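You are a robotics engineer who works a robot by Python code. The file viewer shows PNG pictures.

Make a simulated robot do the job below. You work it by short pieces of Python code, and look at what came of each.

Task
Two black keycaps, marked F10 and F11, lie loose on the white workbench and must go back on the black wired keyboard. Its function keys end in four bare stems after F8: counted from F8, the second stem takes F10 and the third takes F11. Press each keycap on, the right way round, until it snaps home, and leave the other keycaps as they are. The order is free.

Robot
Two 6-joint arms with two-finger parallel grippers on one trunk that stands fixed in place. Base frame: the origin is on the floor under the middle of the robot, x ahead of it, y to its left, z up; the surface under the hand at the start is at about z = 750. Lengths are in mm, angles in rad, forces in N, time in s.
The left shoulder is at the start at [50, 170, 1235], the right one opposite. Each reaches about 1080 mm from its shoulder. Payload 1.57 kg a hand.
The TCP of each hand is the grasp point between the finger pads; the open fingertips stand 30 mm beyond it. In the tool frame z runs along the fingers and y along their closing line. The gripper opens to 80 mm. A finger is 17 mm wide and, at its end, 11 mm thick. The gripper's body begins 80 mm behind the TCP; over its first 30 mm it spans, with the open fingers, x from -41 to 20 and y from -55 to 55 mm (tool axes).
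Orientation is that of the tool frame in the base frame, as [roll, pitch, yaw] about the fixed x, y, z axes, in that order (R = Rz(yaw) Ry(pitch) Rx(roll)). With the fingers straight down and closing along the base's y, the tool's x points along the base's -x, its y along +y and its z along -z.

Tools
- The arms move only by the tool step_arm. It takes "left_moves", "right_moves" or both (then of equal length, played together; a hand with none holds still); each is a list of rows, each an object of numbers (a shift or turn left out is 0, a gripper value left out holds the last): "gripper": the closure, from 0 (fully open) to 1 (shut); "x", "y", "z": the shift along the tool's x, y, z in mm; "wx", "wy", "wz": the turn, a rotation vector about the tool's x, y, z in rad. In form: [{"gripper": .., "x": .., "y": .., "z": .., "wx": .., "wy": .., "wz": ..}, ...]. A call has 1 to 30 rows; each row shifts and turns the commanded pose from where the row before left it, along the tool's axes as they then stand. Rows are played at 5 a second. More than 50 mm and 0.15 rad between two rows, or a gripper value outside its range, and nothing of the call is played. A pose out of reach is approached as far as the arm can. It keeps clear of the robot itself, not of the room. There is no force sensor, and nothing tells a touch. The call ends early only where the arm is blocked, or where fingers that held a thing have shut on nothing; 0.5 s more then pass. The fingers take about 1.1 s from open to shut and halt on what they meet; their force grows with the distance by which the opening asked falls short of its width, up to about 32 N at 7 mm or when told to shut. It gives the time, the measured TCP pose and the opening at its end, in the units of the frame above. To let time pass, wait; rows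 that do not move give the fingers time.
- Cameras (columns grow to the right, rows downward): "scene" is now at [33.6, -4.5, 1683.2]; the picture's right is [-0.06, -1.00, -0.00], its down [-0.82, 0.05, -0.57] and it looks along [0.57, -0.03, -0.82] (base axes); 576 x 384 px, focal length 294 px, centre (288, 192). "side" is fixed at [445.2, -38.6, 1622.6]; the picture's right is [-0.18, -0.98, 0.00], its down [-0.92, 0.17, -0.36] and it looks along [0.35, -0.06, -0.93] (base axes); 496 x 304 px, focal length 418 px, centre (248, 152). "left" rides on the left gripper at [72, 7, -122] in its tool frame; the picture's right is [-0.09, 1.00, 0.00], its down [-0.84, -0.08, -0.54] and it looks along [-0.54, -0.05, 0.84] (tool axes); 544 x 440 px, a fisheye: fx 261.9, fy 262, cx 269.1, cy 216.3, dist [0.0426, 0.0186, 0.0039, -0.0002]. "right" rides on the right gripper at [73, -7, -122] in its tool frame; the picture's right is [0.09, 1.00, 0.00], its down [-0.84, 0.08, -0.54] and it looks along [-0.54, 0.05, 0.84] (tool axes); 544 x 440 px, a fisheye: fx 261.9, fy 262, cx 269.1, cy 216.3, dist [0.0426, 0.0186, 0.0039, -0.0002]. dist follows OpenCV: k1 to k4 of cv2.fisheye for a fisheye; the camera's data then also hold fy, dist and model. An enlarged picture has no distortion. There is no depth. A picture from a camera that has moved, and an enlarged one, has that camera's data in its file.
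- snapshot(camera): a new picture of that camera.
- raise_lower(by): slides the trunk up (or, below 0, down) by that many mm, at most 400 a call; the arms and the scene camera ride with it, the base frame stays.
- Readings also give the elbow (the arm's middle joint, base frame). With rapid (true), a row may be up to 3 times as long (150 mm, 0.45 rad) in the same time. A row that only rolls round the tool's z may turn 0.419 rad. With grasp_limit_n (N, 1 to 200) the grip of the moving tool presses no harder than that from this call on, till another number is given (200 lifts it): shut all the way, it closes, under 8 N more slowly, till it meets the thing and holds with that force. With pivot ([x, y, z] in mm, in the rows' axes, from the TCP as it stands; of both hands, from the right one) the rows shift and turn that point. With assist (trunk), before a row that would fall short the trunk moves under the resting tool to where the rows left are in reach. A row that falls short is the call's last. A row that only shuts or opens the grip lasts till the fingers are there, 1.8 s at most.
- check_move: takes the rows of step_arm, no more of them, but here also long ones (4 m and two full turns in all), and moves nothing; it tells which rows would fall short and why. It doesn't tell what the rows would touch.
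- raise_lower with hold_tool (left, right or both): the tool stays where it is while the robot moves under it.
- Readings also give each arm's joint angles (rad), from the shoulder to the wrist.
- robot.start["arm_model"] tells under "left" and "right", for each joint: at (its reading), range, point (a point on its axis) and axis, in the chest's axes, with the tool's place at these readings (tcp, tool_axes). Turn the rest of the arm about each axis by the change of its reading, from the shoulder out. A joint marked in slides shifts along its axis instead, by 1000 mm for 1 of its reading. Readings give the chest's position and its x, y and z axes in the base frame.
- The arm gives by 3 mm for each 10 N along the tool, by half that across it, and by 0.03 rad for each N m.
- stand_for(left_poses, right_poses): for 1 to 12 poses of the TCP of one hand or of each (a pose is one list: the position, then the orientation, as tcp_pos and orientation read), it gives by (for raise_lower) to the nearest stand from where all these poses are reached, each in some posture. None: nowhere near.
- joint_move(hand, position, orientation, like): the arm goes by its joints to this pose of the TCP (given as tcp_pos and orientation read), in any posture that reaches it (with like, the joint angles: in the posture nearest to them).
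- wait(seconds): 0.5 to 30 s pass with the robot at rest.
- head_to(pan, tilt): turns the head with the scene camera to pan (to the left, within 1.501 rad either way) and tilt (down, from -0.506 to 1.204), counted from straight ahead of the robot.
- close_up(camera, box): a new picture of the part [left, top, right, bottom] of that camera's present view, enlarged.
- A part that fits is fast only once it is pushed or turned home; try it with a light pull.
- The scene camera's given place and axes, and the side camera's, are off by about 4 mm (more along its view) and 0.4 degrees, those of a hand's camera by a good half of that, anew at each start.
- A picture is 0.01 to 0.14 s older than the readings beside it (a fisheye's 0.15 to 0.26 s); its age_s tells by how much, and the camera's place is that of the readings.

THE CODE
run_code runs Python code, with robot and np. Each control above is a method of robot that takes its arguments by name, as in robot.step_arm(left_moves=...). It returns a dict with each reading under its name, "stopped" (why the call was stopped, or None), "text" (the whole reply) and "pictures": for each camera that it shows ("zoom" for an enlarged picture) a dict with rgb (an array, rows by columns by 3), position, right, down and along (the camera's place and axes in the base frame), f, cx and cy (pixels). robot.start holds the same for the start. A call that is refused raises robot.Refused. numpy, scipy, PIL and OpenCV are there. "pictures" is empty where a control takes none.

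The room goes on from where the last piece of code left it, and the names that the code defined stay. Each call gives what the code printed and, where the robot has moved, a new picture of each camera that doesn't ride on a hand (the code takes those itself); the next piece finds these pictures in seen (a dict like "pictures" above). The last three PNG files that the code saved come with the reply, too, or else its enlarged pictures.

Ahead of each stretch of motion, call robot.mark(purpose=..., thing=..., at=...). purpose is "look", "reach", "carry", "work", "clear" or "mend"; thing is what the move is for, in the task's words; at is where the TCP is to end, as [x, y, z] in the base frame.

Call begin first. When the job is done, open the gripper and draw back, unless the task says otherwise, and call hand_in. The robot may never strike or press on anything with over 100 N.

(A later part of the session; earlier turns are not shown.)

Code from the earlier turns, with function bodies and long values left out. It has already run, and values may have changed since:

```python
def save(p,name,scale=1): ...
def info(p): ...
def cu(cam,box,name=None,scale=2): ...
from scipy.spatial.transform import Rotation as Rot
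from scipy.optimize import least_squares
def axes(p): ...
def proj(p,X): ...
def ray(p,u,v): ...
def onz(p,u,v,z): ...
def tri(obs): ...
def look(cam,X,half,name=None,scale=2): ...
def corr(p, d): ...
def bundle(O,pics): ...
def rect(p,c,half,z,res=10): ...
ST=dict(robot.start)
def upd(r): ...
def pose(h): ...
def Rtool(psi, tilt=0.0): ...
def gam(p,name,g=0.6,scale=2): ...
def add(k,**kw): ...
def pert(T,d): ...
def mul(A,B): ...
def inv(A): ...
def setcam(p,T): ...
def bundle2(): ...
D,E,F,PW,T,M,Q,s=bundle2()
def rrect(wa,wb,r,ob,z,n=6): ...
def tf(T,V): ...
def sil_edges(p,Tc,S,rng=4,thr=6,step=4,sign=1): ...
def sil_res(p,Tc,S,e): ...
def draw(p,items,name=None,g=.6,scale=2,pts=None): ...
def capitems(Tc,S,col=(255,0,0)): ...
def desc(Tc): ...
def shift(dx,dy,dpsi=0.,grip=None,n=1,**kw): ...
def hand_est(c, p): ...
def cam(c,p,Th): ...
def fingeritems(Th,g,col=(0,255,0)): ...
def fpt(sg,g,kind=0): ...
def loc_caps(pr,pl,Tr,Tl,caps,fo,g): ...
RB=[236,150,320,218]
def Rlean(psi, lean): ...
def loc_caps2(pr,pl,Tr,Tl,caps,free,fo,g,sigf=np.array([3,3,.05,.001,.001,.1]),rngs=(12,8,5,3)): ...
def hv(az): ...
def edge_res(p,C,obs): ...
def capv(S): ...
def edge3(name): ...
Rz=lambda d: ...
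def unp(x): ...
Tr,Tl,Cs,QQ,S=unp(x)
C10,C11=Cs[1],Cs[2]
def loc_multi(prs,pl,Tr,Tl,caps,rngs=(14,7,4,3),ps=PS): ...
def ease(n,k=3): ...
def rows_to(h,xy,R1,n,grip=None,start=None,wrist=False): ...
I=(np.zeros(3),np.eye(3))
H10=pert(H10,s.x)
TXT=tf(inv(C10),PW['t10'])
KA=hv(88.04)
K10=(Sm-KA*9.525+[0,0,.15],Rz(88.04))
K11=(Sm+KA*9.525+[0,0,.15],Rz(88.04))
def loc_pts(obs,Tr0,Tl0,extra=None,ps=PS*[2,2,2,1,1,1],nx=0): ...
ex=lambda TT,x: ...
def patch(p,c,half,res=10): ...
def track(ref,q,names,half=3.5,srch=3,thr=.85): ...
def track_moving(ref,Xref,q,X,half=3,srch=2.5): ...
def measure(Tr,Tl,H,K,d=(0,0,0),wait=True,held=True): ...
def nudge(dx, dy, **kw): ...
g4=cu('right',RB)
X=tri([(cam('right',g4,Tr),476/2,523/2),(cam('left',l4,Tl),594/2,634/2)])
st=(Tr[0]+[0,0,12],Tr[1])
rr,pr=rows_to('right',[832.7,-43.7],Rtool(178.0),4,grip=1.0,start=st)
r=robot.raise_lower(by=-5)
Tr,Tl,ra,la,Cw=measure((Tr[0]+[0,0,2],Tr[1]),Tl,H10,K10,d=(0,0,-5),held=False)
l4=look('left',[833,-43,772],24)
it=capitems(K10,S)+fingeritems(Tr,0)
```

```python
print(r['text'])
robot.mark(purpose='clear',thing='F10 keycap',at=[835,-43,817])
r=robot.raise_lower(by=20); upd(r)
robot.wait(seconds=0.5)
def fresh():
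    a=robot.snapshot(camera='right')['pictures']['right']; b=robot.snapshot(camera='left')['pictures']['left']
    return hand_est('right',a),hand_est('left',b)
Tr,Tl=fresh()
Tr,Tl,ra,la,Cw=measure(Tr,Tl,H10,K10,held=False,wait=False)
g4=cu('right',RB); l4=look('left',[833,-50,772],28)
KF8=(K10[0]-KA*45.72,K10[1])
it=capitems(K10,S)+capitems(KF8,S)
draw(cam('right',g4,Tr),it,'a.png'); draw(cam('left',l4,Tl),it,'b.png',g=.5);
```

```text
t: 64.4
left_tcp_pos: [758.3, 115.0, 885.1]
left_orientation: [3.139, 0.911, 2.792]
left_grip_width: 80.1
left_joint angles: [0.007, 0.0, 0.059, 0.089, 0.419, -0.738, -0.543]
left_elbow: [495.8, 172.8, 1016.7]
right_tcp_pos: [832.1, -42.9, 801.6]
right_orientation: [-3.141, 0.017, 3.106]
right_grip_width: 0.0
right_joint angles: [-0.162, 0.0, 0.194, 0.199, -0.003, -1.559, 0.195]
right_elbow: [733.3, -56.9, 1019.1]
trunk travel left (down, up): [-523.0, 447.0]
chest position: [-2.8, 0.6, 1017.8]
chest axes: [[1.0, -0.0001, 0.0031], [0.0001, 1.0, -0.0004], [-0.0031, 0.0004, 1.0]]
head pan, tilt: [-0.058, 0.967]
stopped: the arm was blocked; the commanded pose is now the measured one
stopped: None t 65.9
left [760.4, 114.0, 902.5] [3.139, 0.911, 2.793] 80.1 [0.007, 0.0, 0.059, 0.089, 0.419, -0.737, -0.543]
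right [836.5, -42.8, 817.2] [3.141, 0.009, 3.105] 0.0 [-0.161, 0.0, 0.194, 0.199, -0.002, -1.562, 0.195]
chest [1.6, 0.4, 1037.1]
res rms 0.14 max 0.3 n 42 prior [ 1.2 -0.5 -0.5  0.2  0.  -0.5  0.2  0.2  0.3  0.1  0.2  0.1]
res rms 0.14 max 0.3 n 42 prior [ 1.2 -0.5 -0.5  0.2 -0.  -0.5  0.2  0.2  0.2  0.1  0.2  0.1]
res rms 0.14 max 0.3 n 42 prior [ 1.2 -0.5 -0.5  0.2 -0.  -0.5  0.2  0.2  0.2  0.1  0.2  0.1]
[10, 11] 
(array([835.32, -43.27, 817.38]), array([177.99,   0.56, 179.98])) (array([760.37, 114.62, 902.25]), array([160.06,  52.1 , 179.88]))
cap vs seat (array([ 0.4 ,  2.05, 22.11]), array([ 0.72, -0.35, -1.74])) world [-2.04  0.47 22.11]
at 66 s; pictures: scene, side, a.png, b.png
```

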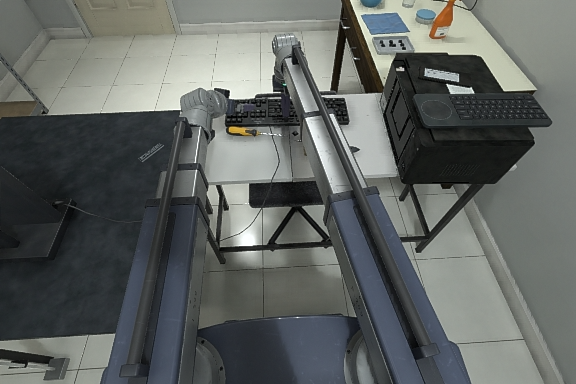

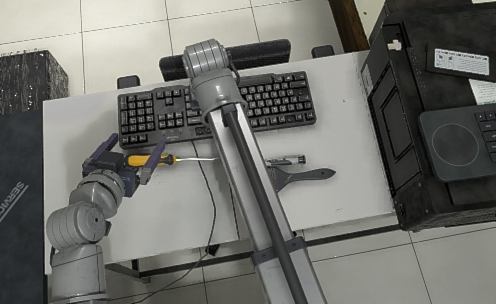

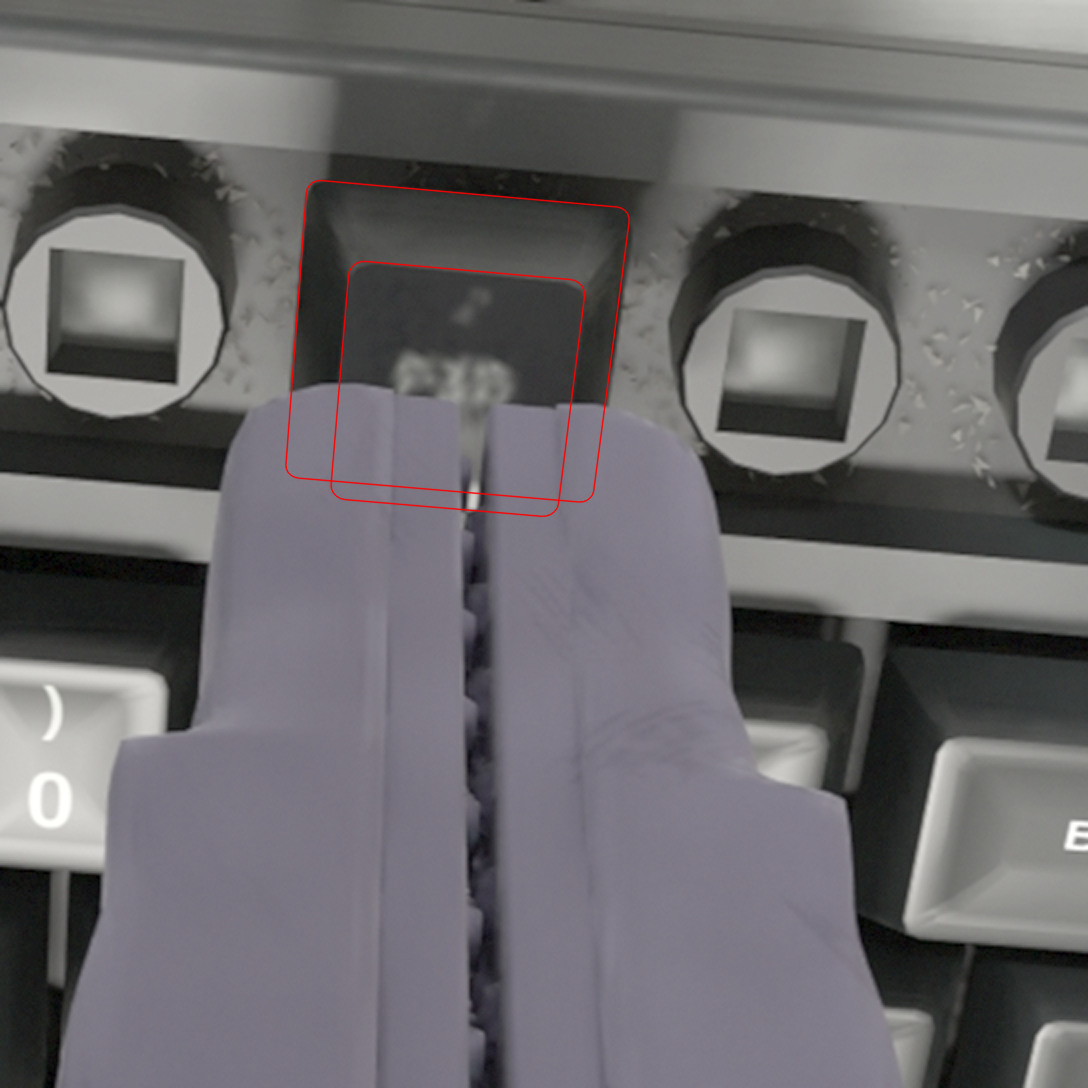

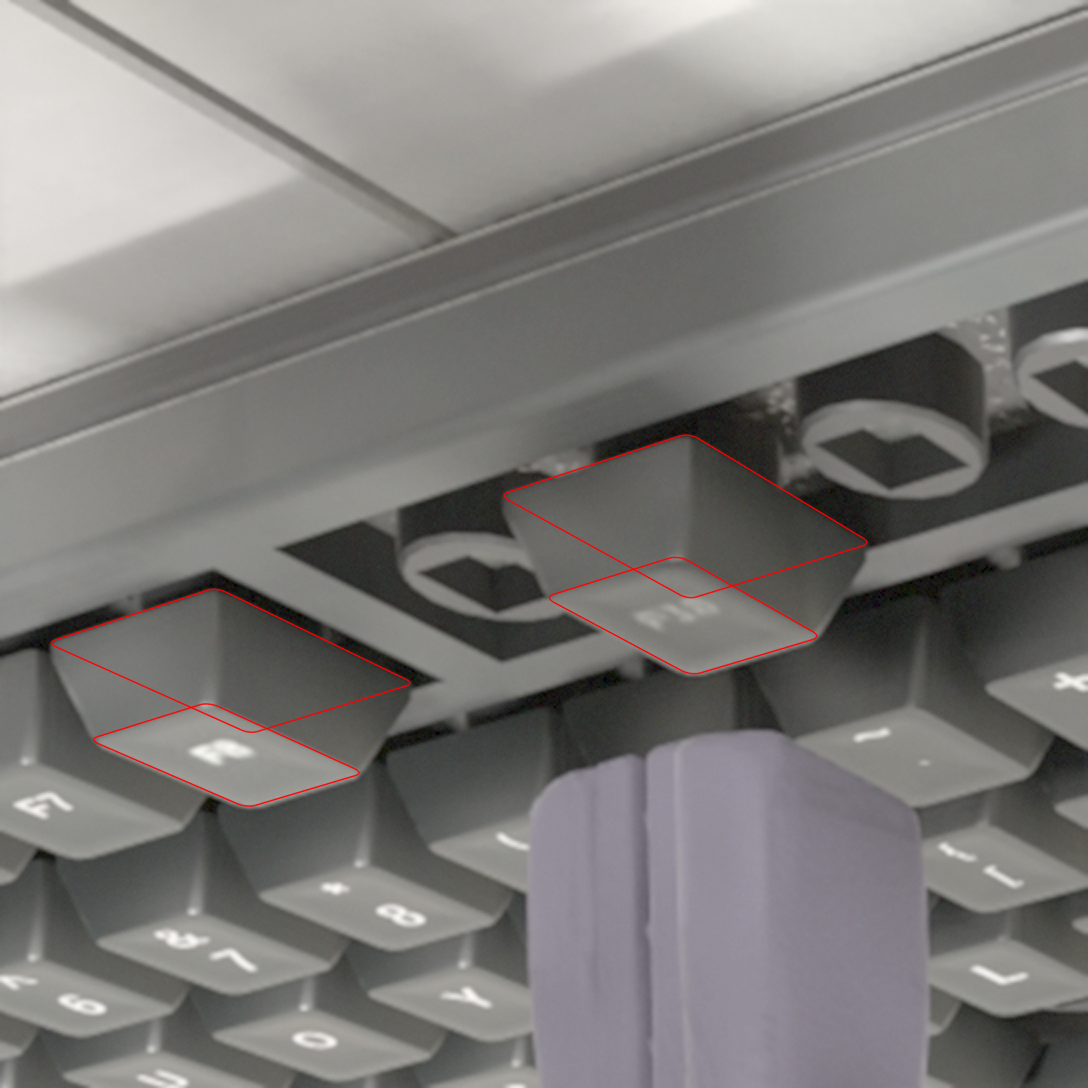

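```python
robot.mark(purpose='reach',thing='F11 keycap',at=[float(C11[0][0]),float(C11[0][1]),781.6])
rr,pr=rows_to('right',C11[0],Rtool(214.73),8,grip=1-22/80,start=Tr)
r=robot.step_arm(right_moves=rr,grasp_limit_n=3); upd(r)
r=robot.raise_lower(by=-24); upd(r)
r=robot.wait(seconds=0.5)
zr6=cu('right',[226,140,330,230]); zl6=look('left',[772,-68,757],34)
Tr,Tl=loc_multi([(zr6,C11)],zl6,hand_est('right',zr6),hand_est('left',zl6),[C11],rngs=(20,14,7,4,3))
print(desc(Tr),desc(Tl)); print('tip in cap',desc(mul(inv(C11),pert(Tr,np.array([0,0,F[0],0,0,0])))))
it=capitems(C11,S)+fingeritems(Tr,ST['right_grip_width'])
draw(cam('right',zr6,Tr),it,'a.png'); draw(cam('left',zl6,Tl),it[:2],'b.png');
```

```text
lowest tip 787.3654908565884 max turn 0.11812906601456515
stopped: None t 68.5
left [760.0, 114.1, 902.5] [3.14, 0.908, 2.793] 80.1 [0.007, 0.0, 0.059, 0.089, 0.419, -0.738, -0.543]
right [777.1, -71.8, 817.3] [3.138, -0.001, -2.537] 22.2 [-0.133, 0.0, 0.164, 0.169, 0.002, -1.573, -0.471]
chest [1.5, 0.3, 1037.2]
stopped: None t 69.5
left [761.4, 115.3, 878.7] [3.14, 0.909, 2.791] 80.1 [0.007, 0.0, 0.059, 0.089, 0.421, -0.738, -0.545]
right [775.9, -71.5, 793.2] [3.138, 0.0, -2.538] 22.2 [-0.134, 0.0, 0.164, 0.169, 0.002, -1.573, -0.469]
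chest [0.7, 0.6, 1013.0]
(array([776.39, -71.14, 793.52]), array([-145.41,    0.05,  179.81])) (array([761.78, 114.47, 880.27]), array([ 160.12,   52.19, -179.9 ]))
tip in cap (array([ 1.32, -0.22, 10.84]), array([ 89.86,   0.08, 179.81]))
at 70 s; pictures: scene, side, a.png, b.png
```

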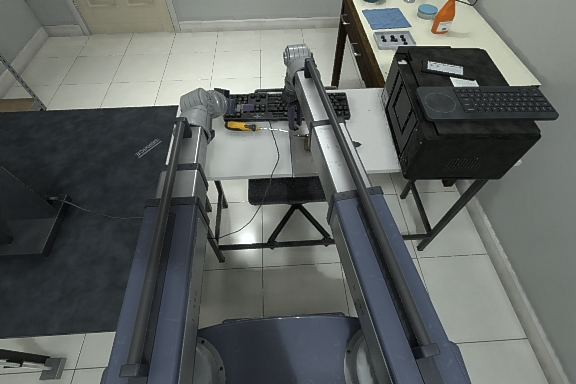

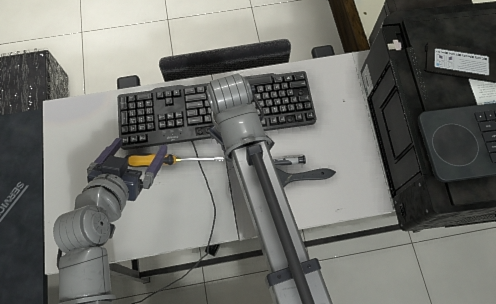

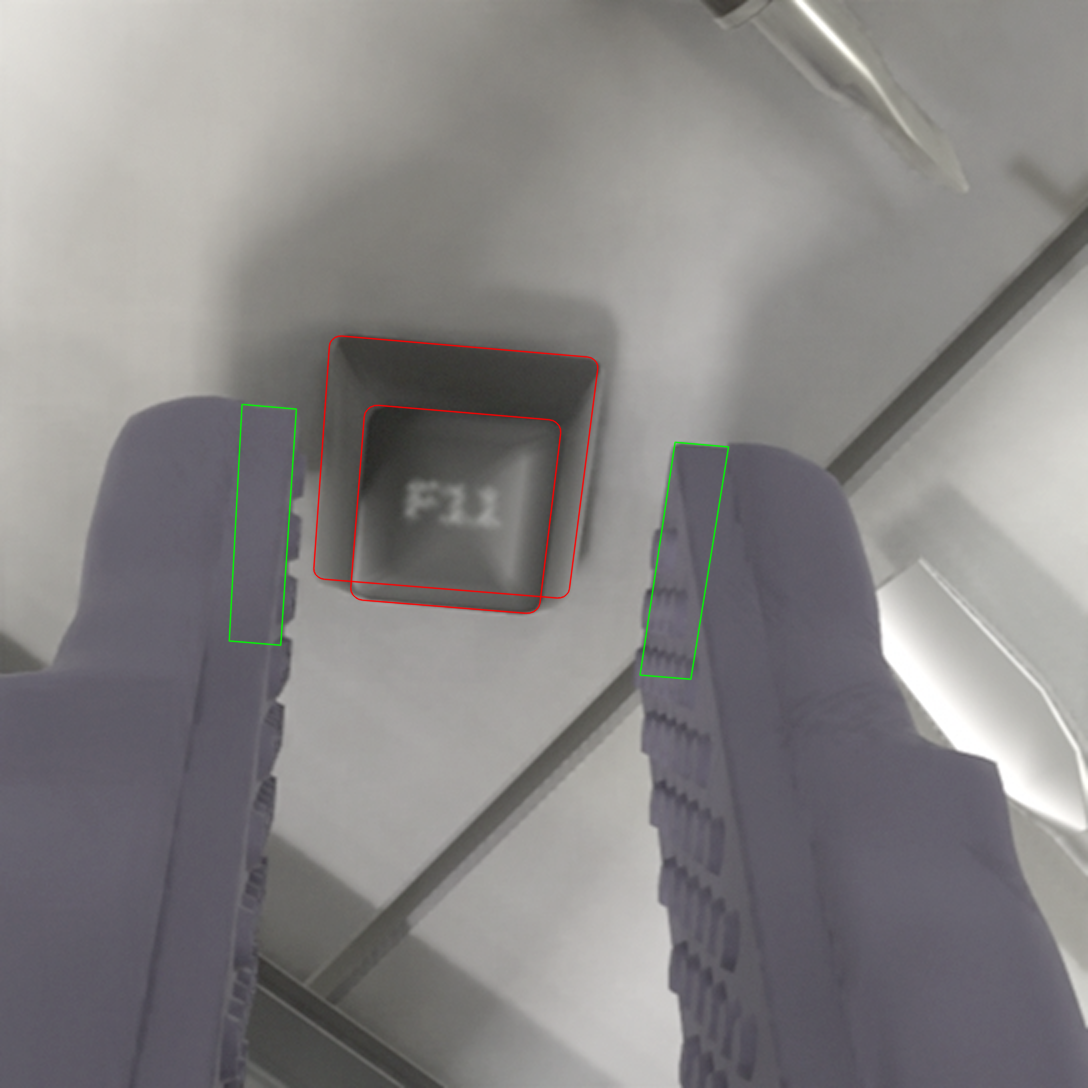

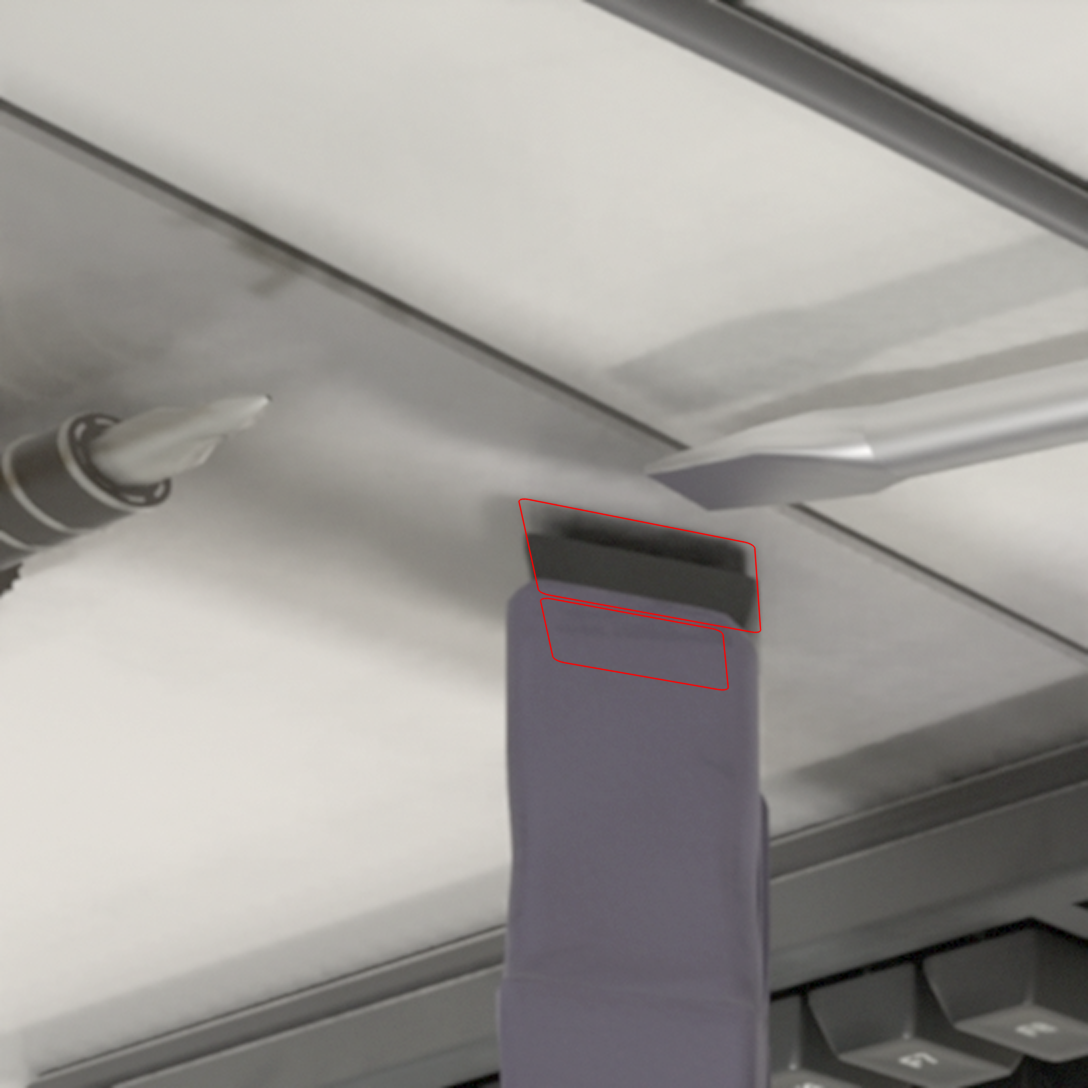

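```python
robot.mark(purpose='reach',thing='F11 keycap',at=[776.9,-72.3,781.5])
r=shift(0.7,-1.2)
r=robot.raise_lower(by=-12.2); upd(r)
r=robot.wait(seconds=0.5)
zr6=cu('right',[226,140,330,230]); zl6=look('left',[772,-68,757],34)
Tr,Tl=loc_multi([(zr6,C11)],zl6,(Tr[0]+[.7,-1.2,-12.0],hand_est('right',zr6)[1]),hand_est('left',zl6),[],rngs=(14,7,4,3))
print(desc(Tr),desc(Tl)); print('tip in cap',desc(mul(inv(C11),pert(Tr,np.array([0,0,F[0],0,0,0])))))
it=capitems(C11,S)+fingeritems(Tr,ST['right_grip_width'])
draw(cam('right',zr6,Tr),it,'a.png'); gam(zl6,'b.png')
rw=cu('right',[200,60,470,300]); gam(rw,'c.png')
```

```text
stopped: None t 70.7
left [761.4, 115.3, 878.6] [3.14, 0.909, 2.791] 80.1 [0.007, 0.0, 0.059, 0.089, 0.419, -0.738, -0.545]
right [777.9, -73.5, 793.3] [3.138, 0.0, -2.538] 22.2 [-0.131, 0.0, 0.164, 0.169, 0.002, -1.573, -0.473]
chest [0.8, 0.6, 1013.0]
stopped: None t 71.6
left [761.4, 115.6, 866.1] [3.14, 0.909, 2.791] 80.1 [0.009, 0.0, 0.059, 0.089, 0.421, -0.738, -0.545]
right [777.5, -73.4, 780.7] [3.139, -0.001, -2.538] 22.2 [-0.131, 0.0, 0.164, 0.169, 0.002, -1.573, -0.473]
chest [0.6, 0.1, 1001.9]
(array([777.55, -73.1 , 781.02]), array([-145.49,   -0.04,  179.77])) (array([761.35, 115.9 , 866.07]), array([159.92,  52.09, 179.9 ]))
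tip in cap (array([-0.92, -0.03, -1.66]), array([ 89.78,  -0.  , 179.76]))
at 72 s; pictures: scene, side, a.png, b.png, c.png
```

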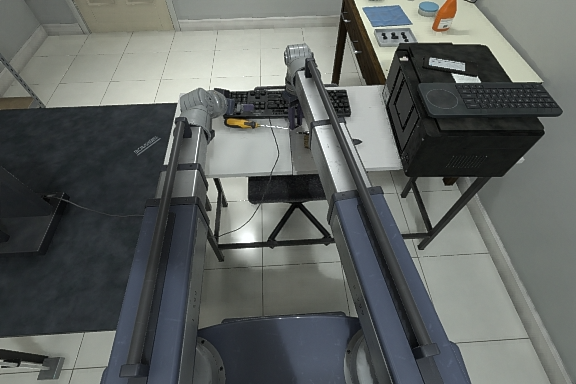

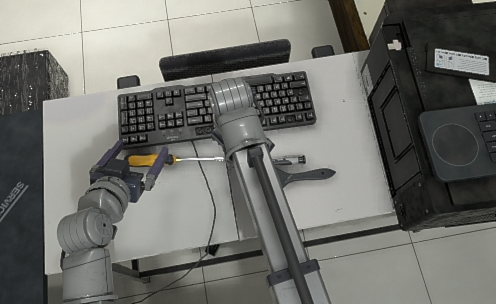

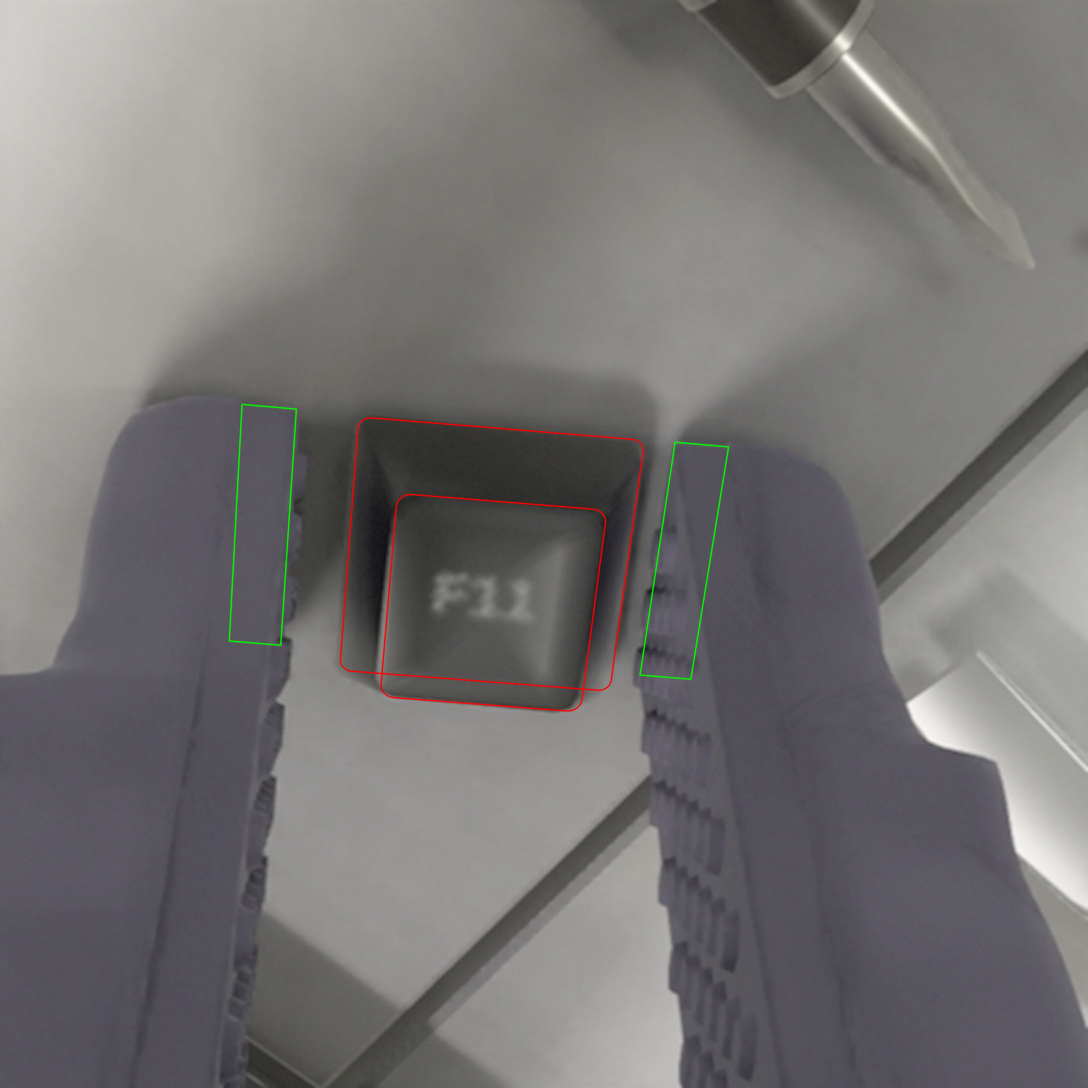

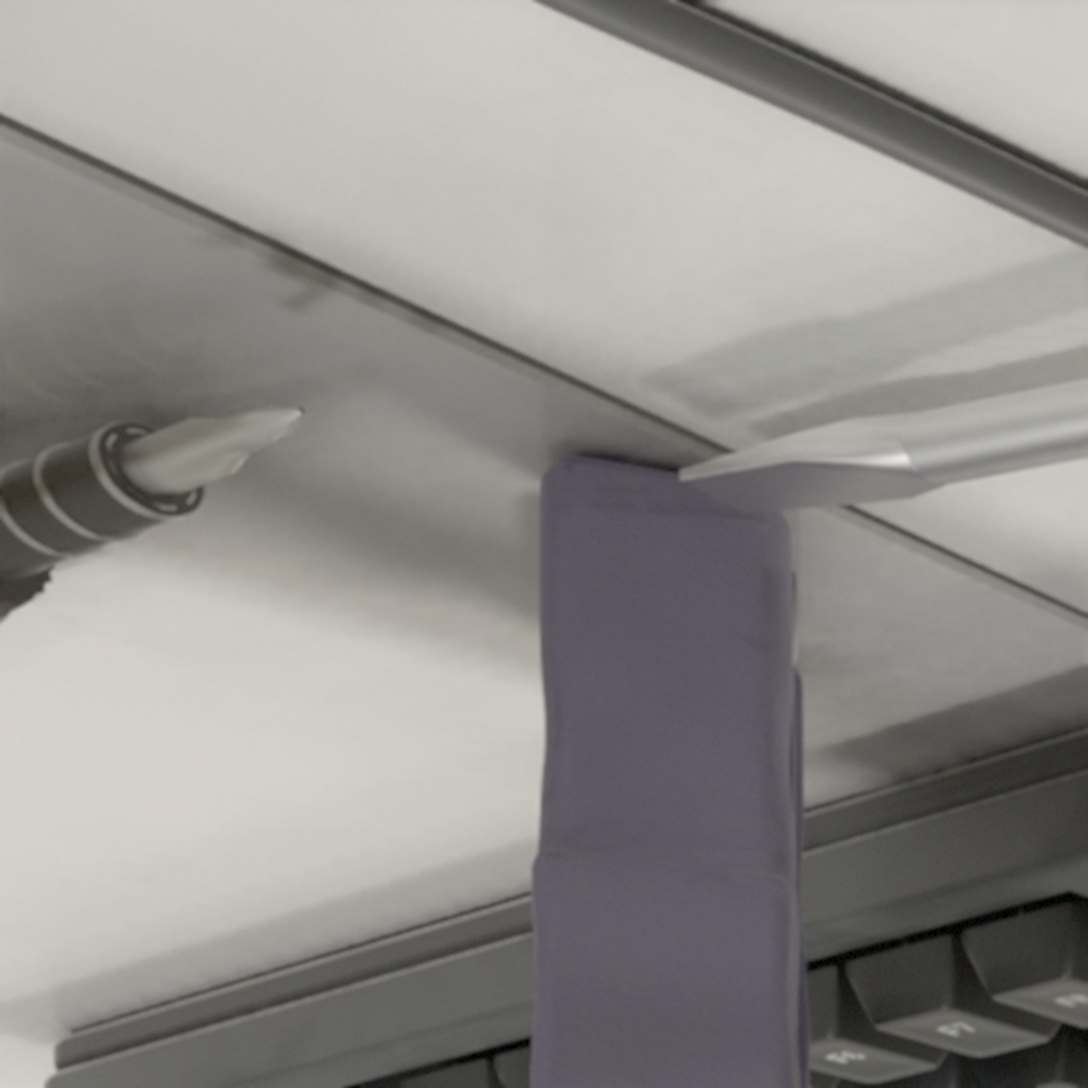

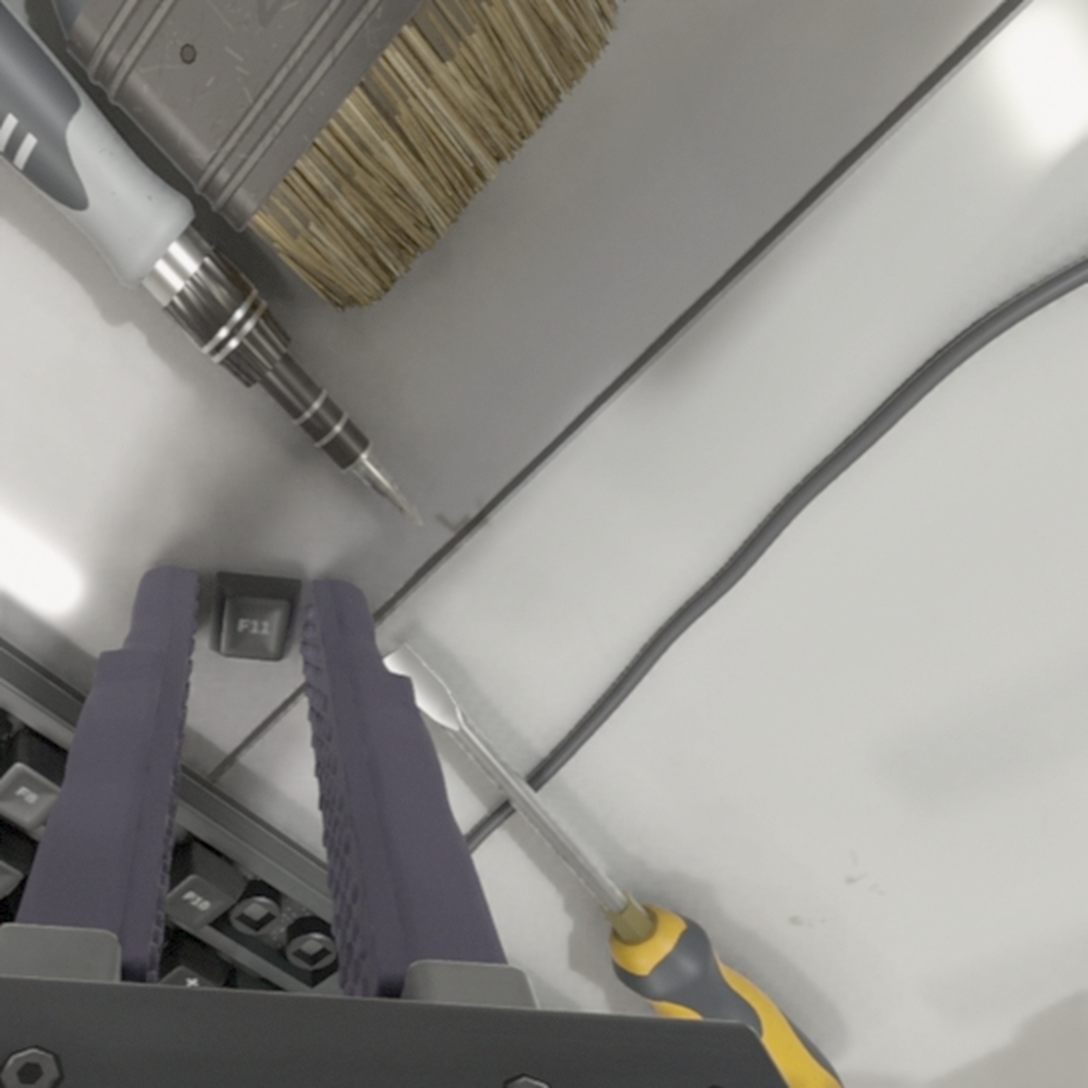

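```python
robot.mark(purpose='reach',thing='F11 keycap',at=[777.5,-73.1,781.1])
r=robot.step_arm(right_moves=[{'gripper':1.0}],grasp_limit_n=3); upd(r)
r=robot.wait(seconds=0.5); upd(r)
H11=mul(inv(Tr),C11); H11=(H11[0]*[1,0,1],H11[1]); print(desc(H11))
g2=cu('right',RB)
gam(g2,'a.png',.5); draw(cam('right',g2,I),capitems(H11,S),'b.png',g=.5);
```

```text
stopped: None t 73.0
left [761.5, 115.5, 866.1] [3.14, 0.909, 2.791] 80.1 [0.009, 0.0, 0.059, 0.089, 0.421, -0.738, -0.545]
right [777.4, -73.1, 780.7] [3.138, -0.001, -2.538] 17.4 [-0.133, 0.0, 0.164, 0.169, 0.002, -1.574, -0.471]
chest [0.7, 0.1, 1001.9]
stopped: None t 73.5
left [761.4, 115.5, 866.1] [3.14, 0.909, 2.791] 80.1 [0.009, 0.0, 0.059, 0.089, 0.421, -0.738, -0.545]
right [777.4, -73.1, 780.7] [3.138, -0.001, -2.538] 17.4 [-0.133, 0.0, 0.164, 0.169, 0.002, -1.574, -0.471]
chest [0.7, 0.1, 1001.9]
(array([ 0.03,  0.  , 28.19]), array([ 89.78,  -0.24, 180.  ]))
at 74 s; pictures: scene, side, a.png, b.png
```

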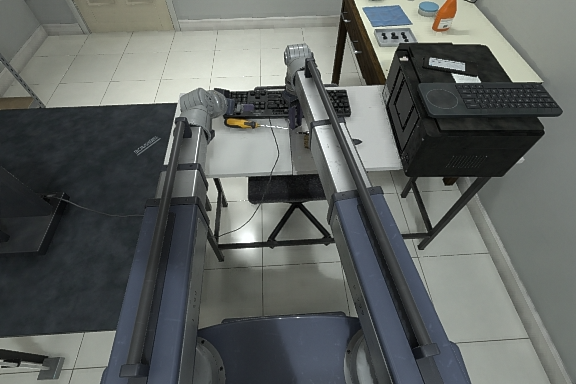

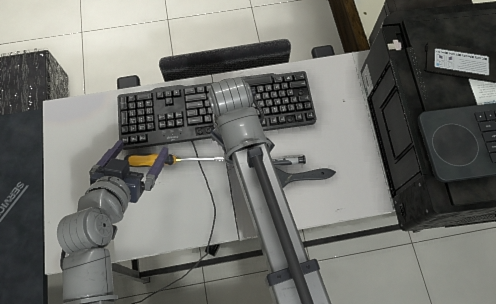

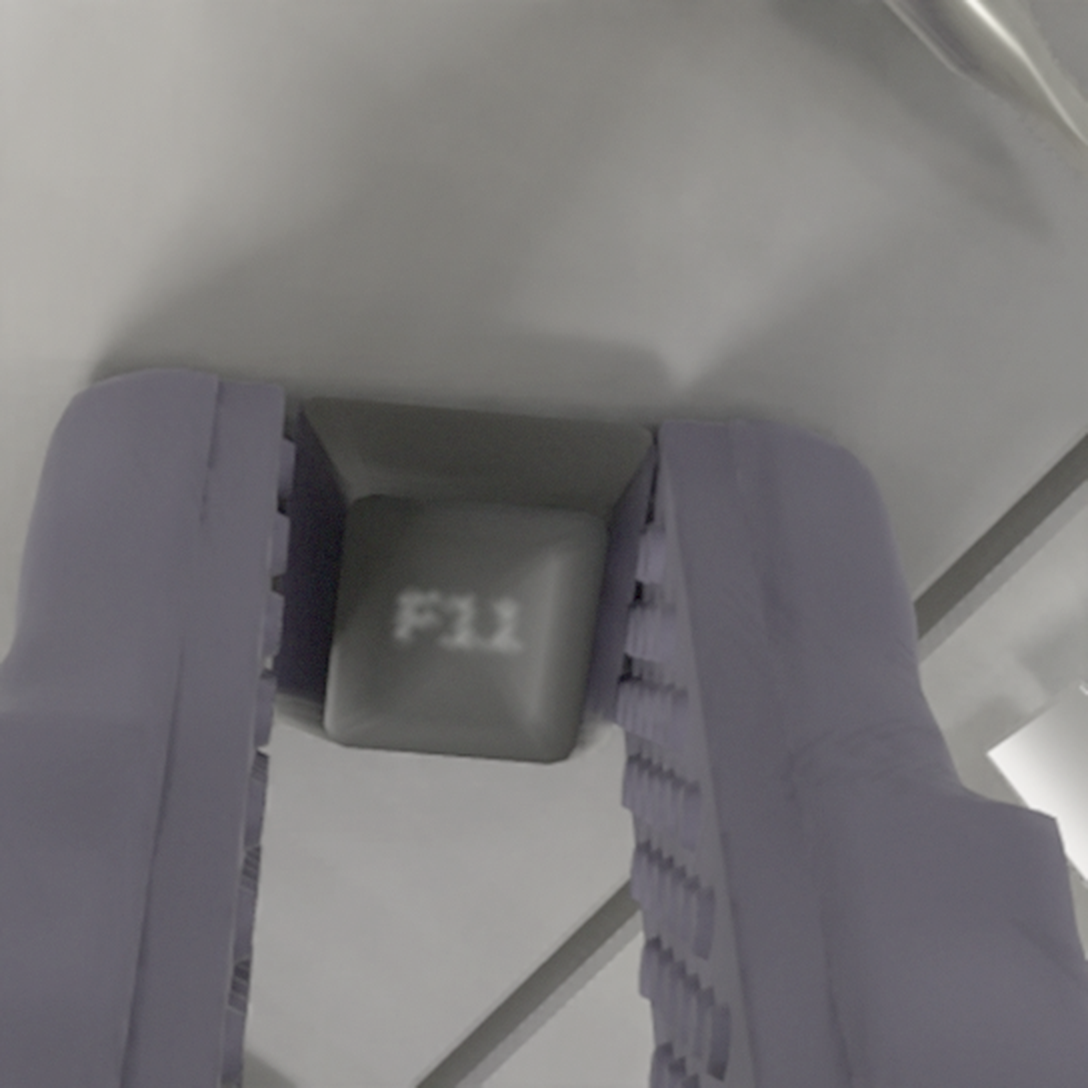

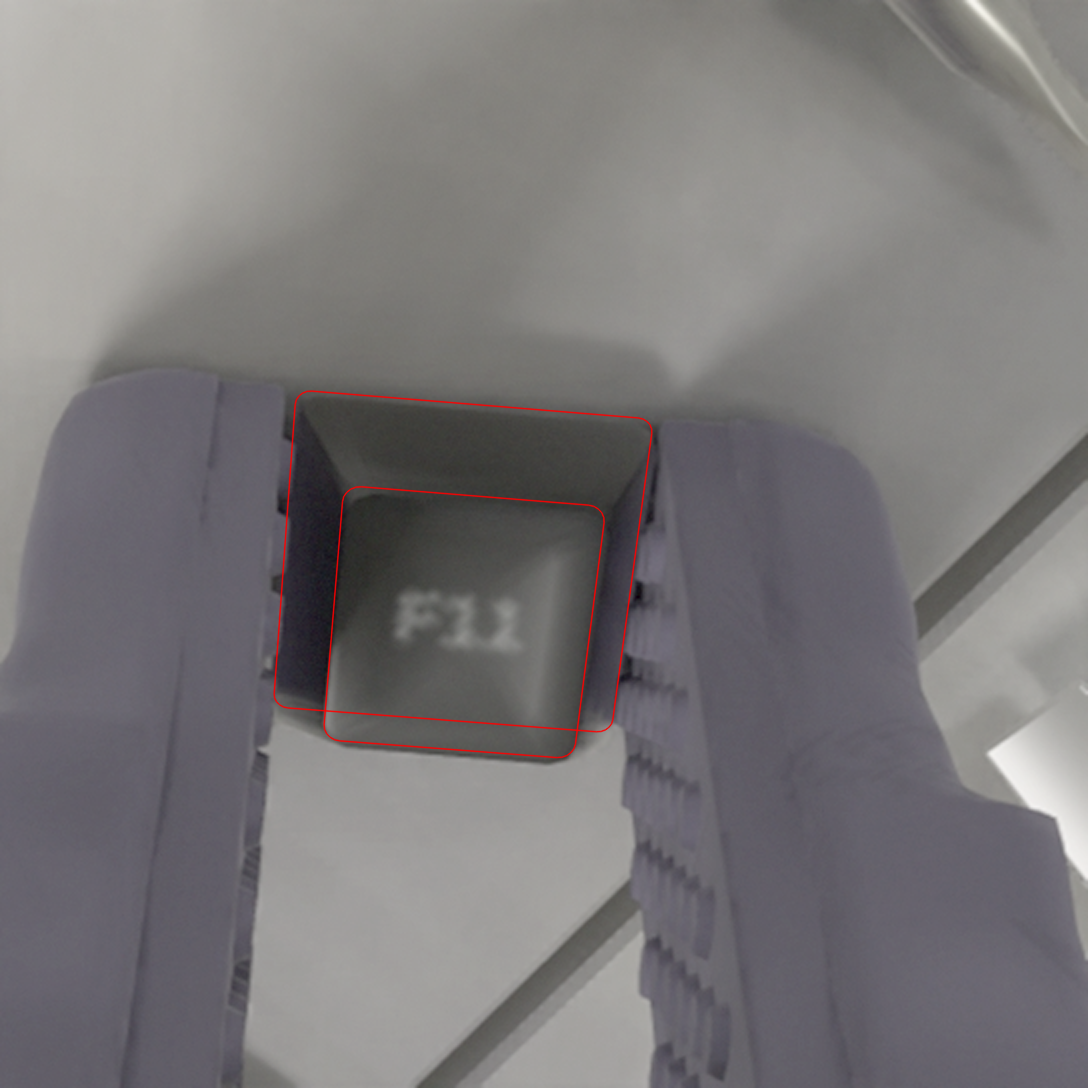

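```python
oR={'Bb+':[(315,397),(638,425)],'Ba-':[(277,690)],'Tb+':[(370,494),(585,511)],'Tb-':[(350,747),(550,764)],'Ta-':[(346,520),(325,725)],'Ta+':[(607,535),(578,742)]}
s=least_squares(lambda x:np.r_[edge_res(cam('right',g2,I),pert(H11,x),oR),x/[1,1,.15,.005,.005,.03]],np.zeros(6),x_scale=[1,1,1,.1,.1,.1]); H11=pert(H11,s.x); print(desc(H11),s.fun)
PL=np.array([0,0,-2.84])
Rc=K11[1]@Rot.from_euler('y',8,degrees=True).as_matrix()
G=mul((K11[0]+KA*.15-Rc@PL,Rc),inv(H11)); print(desc(G))
robot.mark(purpose='carry',thing='F11 keycap',at=[float(G[0][0]),float(G[0][1]),811])
r=robot.raise_lower(by=29); upd(r)
if r['right_grip_width']>16.5:
    rr,pr=rows_to('right',G[0],G[1],9,start=(Tr[0]+[-.2,.3,28.5],Tr[1]))
    r=robot.step_arm(right_moves=rr); upd(r)
    robot.wait(seconds=0.5)
    Tr,Tl=fresh()
    Tr,Tl,ra,la,Cw=measure(Tr,Tl,H11,K11,held=False,wait=False)
    print('plunger',tf(mul(inv(K11),Cw),PL))
    g4=cu('right',RB); it=capitems(Cw,S)+fingeritems(Tr,17.5)
    draw(cam('right',ra,Tr),it,'a.png'); gam(la,'b.png',.5); draw(cam('right',g4,I),capitems(H11,S),'c.png');
```

```text
(array([-0.3 ,  0.16, 28.19]), array([ 90.18,  -0.24, 179.99])) [-0.14  0.16 -0.26 -0.35  0.5  -0.   -0.22 -0.43  0.78 -0.17  0.07  0.16
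 -0.33  0.06 -0.03  0.02 -0.23]
(array([833.45, -20.33, 797.74]), array([ 178.21,   -0.04, -172.24]))
stopped: None t 74.5
left [760.1, 115.0, 895.3] [3.14, 0.909, 2.791] 80.1 [0.007, 0.0, 0.059, 0.089, 0.419, -0.738, -0.545]
right [777.6, -73.5, 808.7] [3.138, -0.001, -2.538] 17.4 [-0.133, 0.0, 0.164, 0.169, 0.002, -1.574, -0.471]
chest [1.1, -0.9, 1030.9]
lowest tip 779.5193129636393 max turn 0.1008127229413352
stopped: None t 76.7
left [760.2, 115.1, 895.3] [3.14, 0.909, 2.791] 80.1 [0.007, 0.0, 0.059, 0.089, 0.421, -0.737, -0.545]
right [832.7, -19.2, 811.6] [-3.003, -0.001, 3.116] 17.2 [-0.227, 0.0, 0.199, 0.204, -0.134, -1.604, 0.25]
chest [1.1, -0.8, 1030.9]
res rms 0.33 max 0.9 n 30 prior [ 0.5 -0.7 -0.5 -0.1  0.1  0.3  0.1 -0.   0.6 -0.7 -0.  -1.5]
res rms 0.32 max 0.9 n 30 prior [ 0.5 -0.7 -0.5 -0.1  0.1  0.3  0.1 -0.   0.6 -0.7 -0.  -1.5]
res rms 0.32 max 0.9 n 30 prior [ 0.5 -0.7 -0.5 -0.1  0.1  0.3  0.1 -0.   0.6 -0.7 -0.  -1.5]
[6, 9] 
(array([833.19, -20.3 , 812.35]), array([ 178.44,   -0.  , -172.12])) (array([760.92, 115.31, 895.  ]), array([160.03,  52.12, 179.97]))
cap vs seat (array([ 0.51,  0.23, 17.42]), array([ 0.22,  8.12, -0.03])) world [-0.21  0.51 17.42]
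plunger [ 0.11  0.22 14.61]
at 77 s; pictures: scene, side, a.png, b.png, c.png
```

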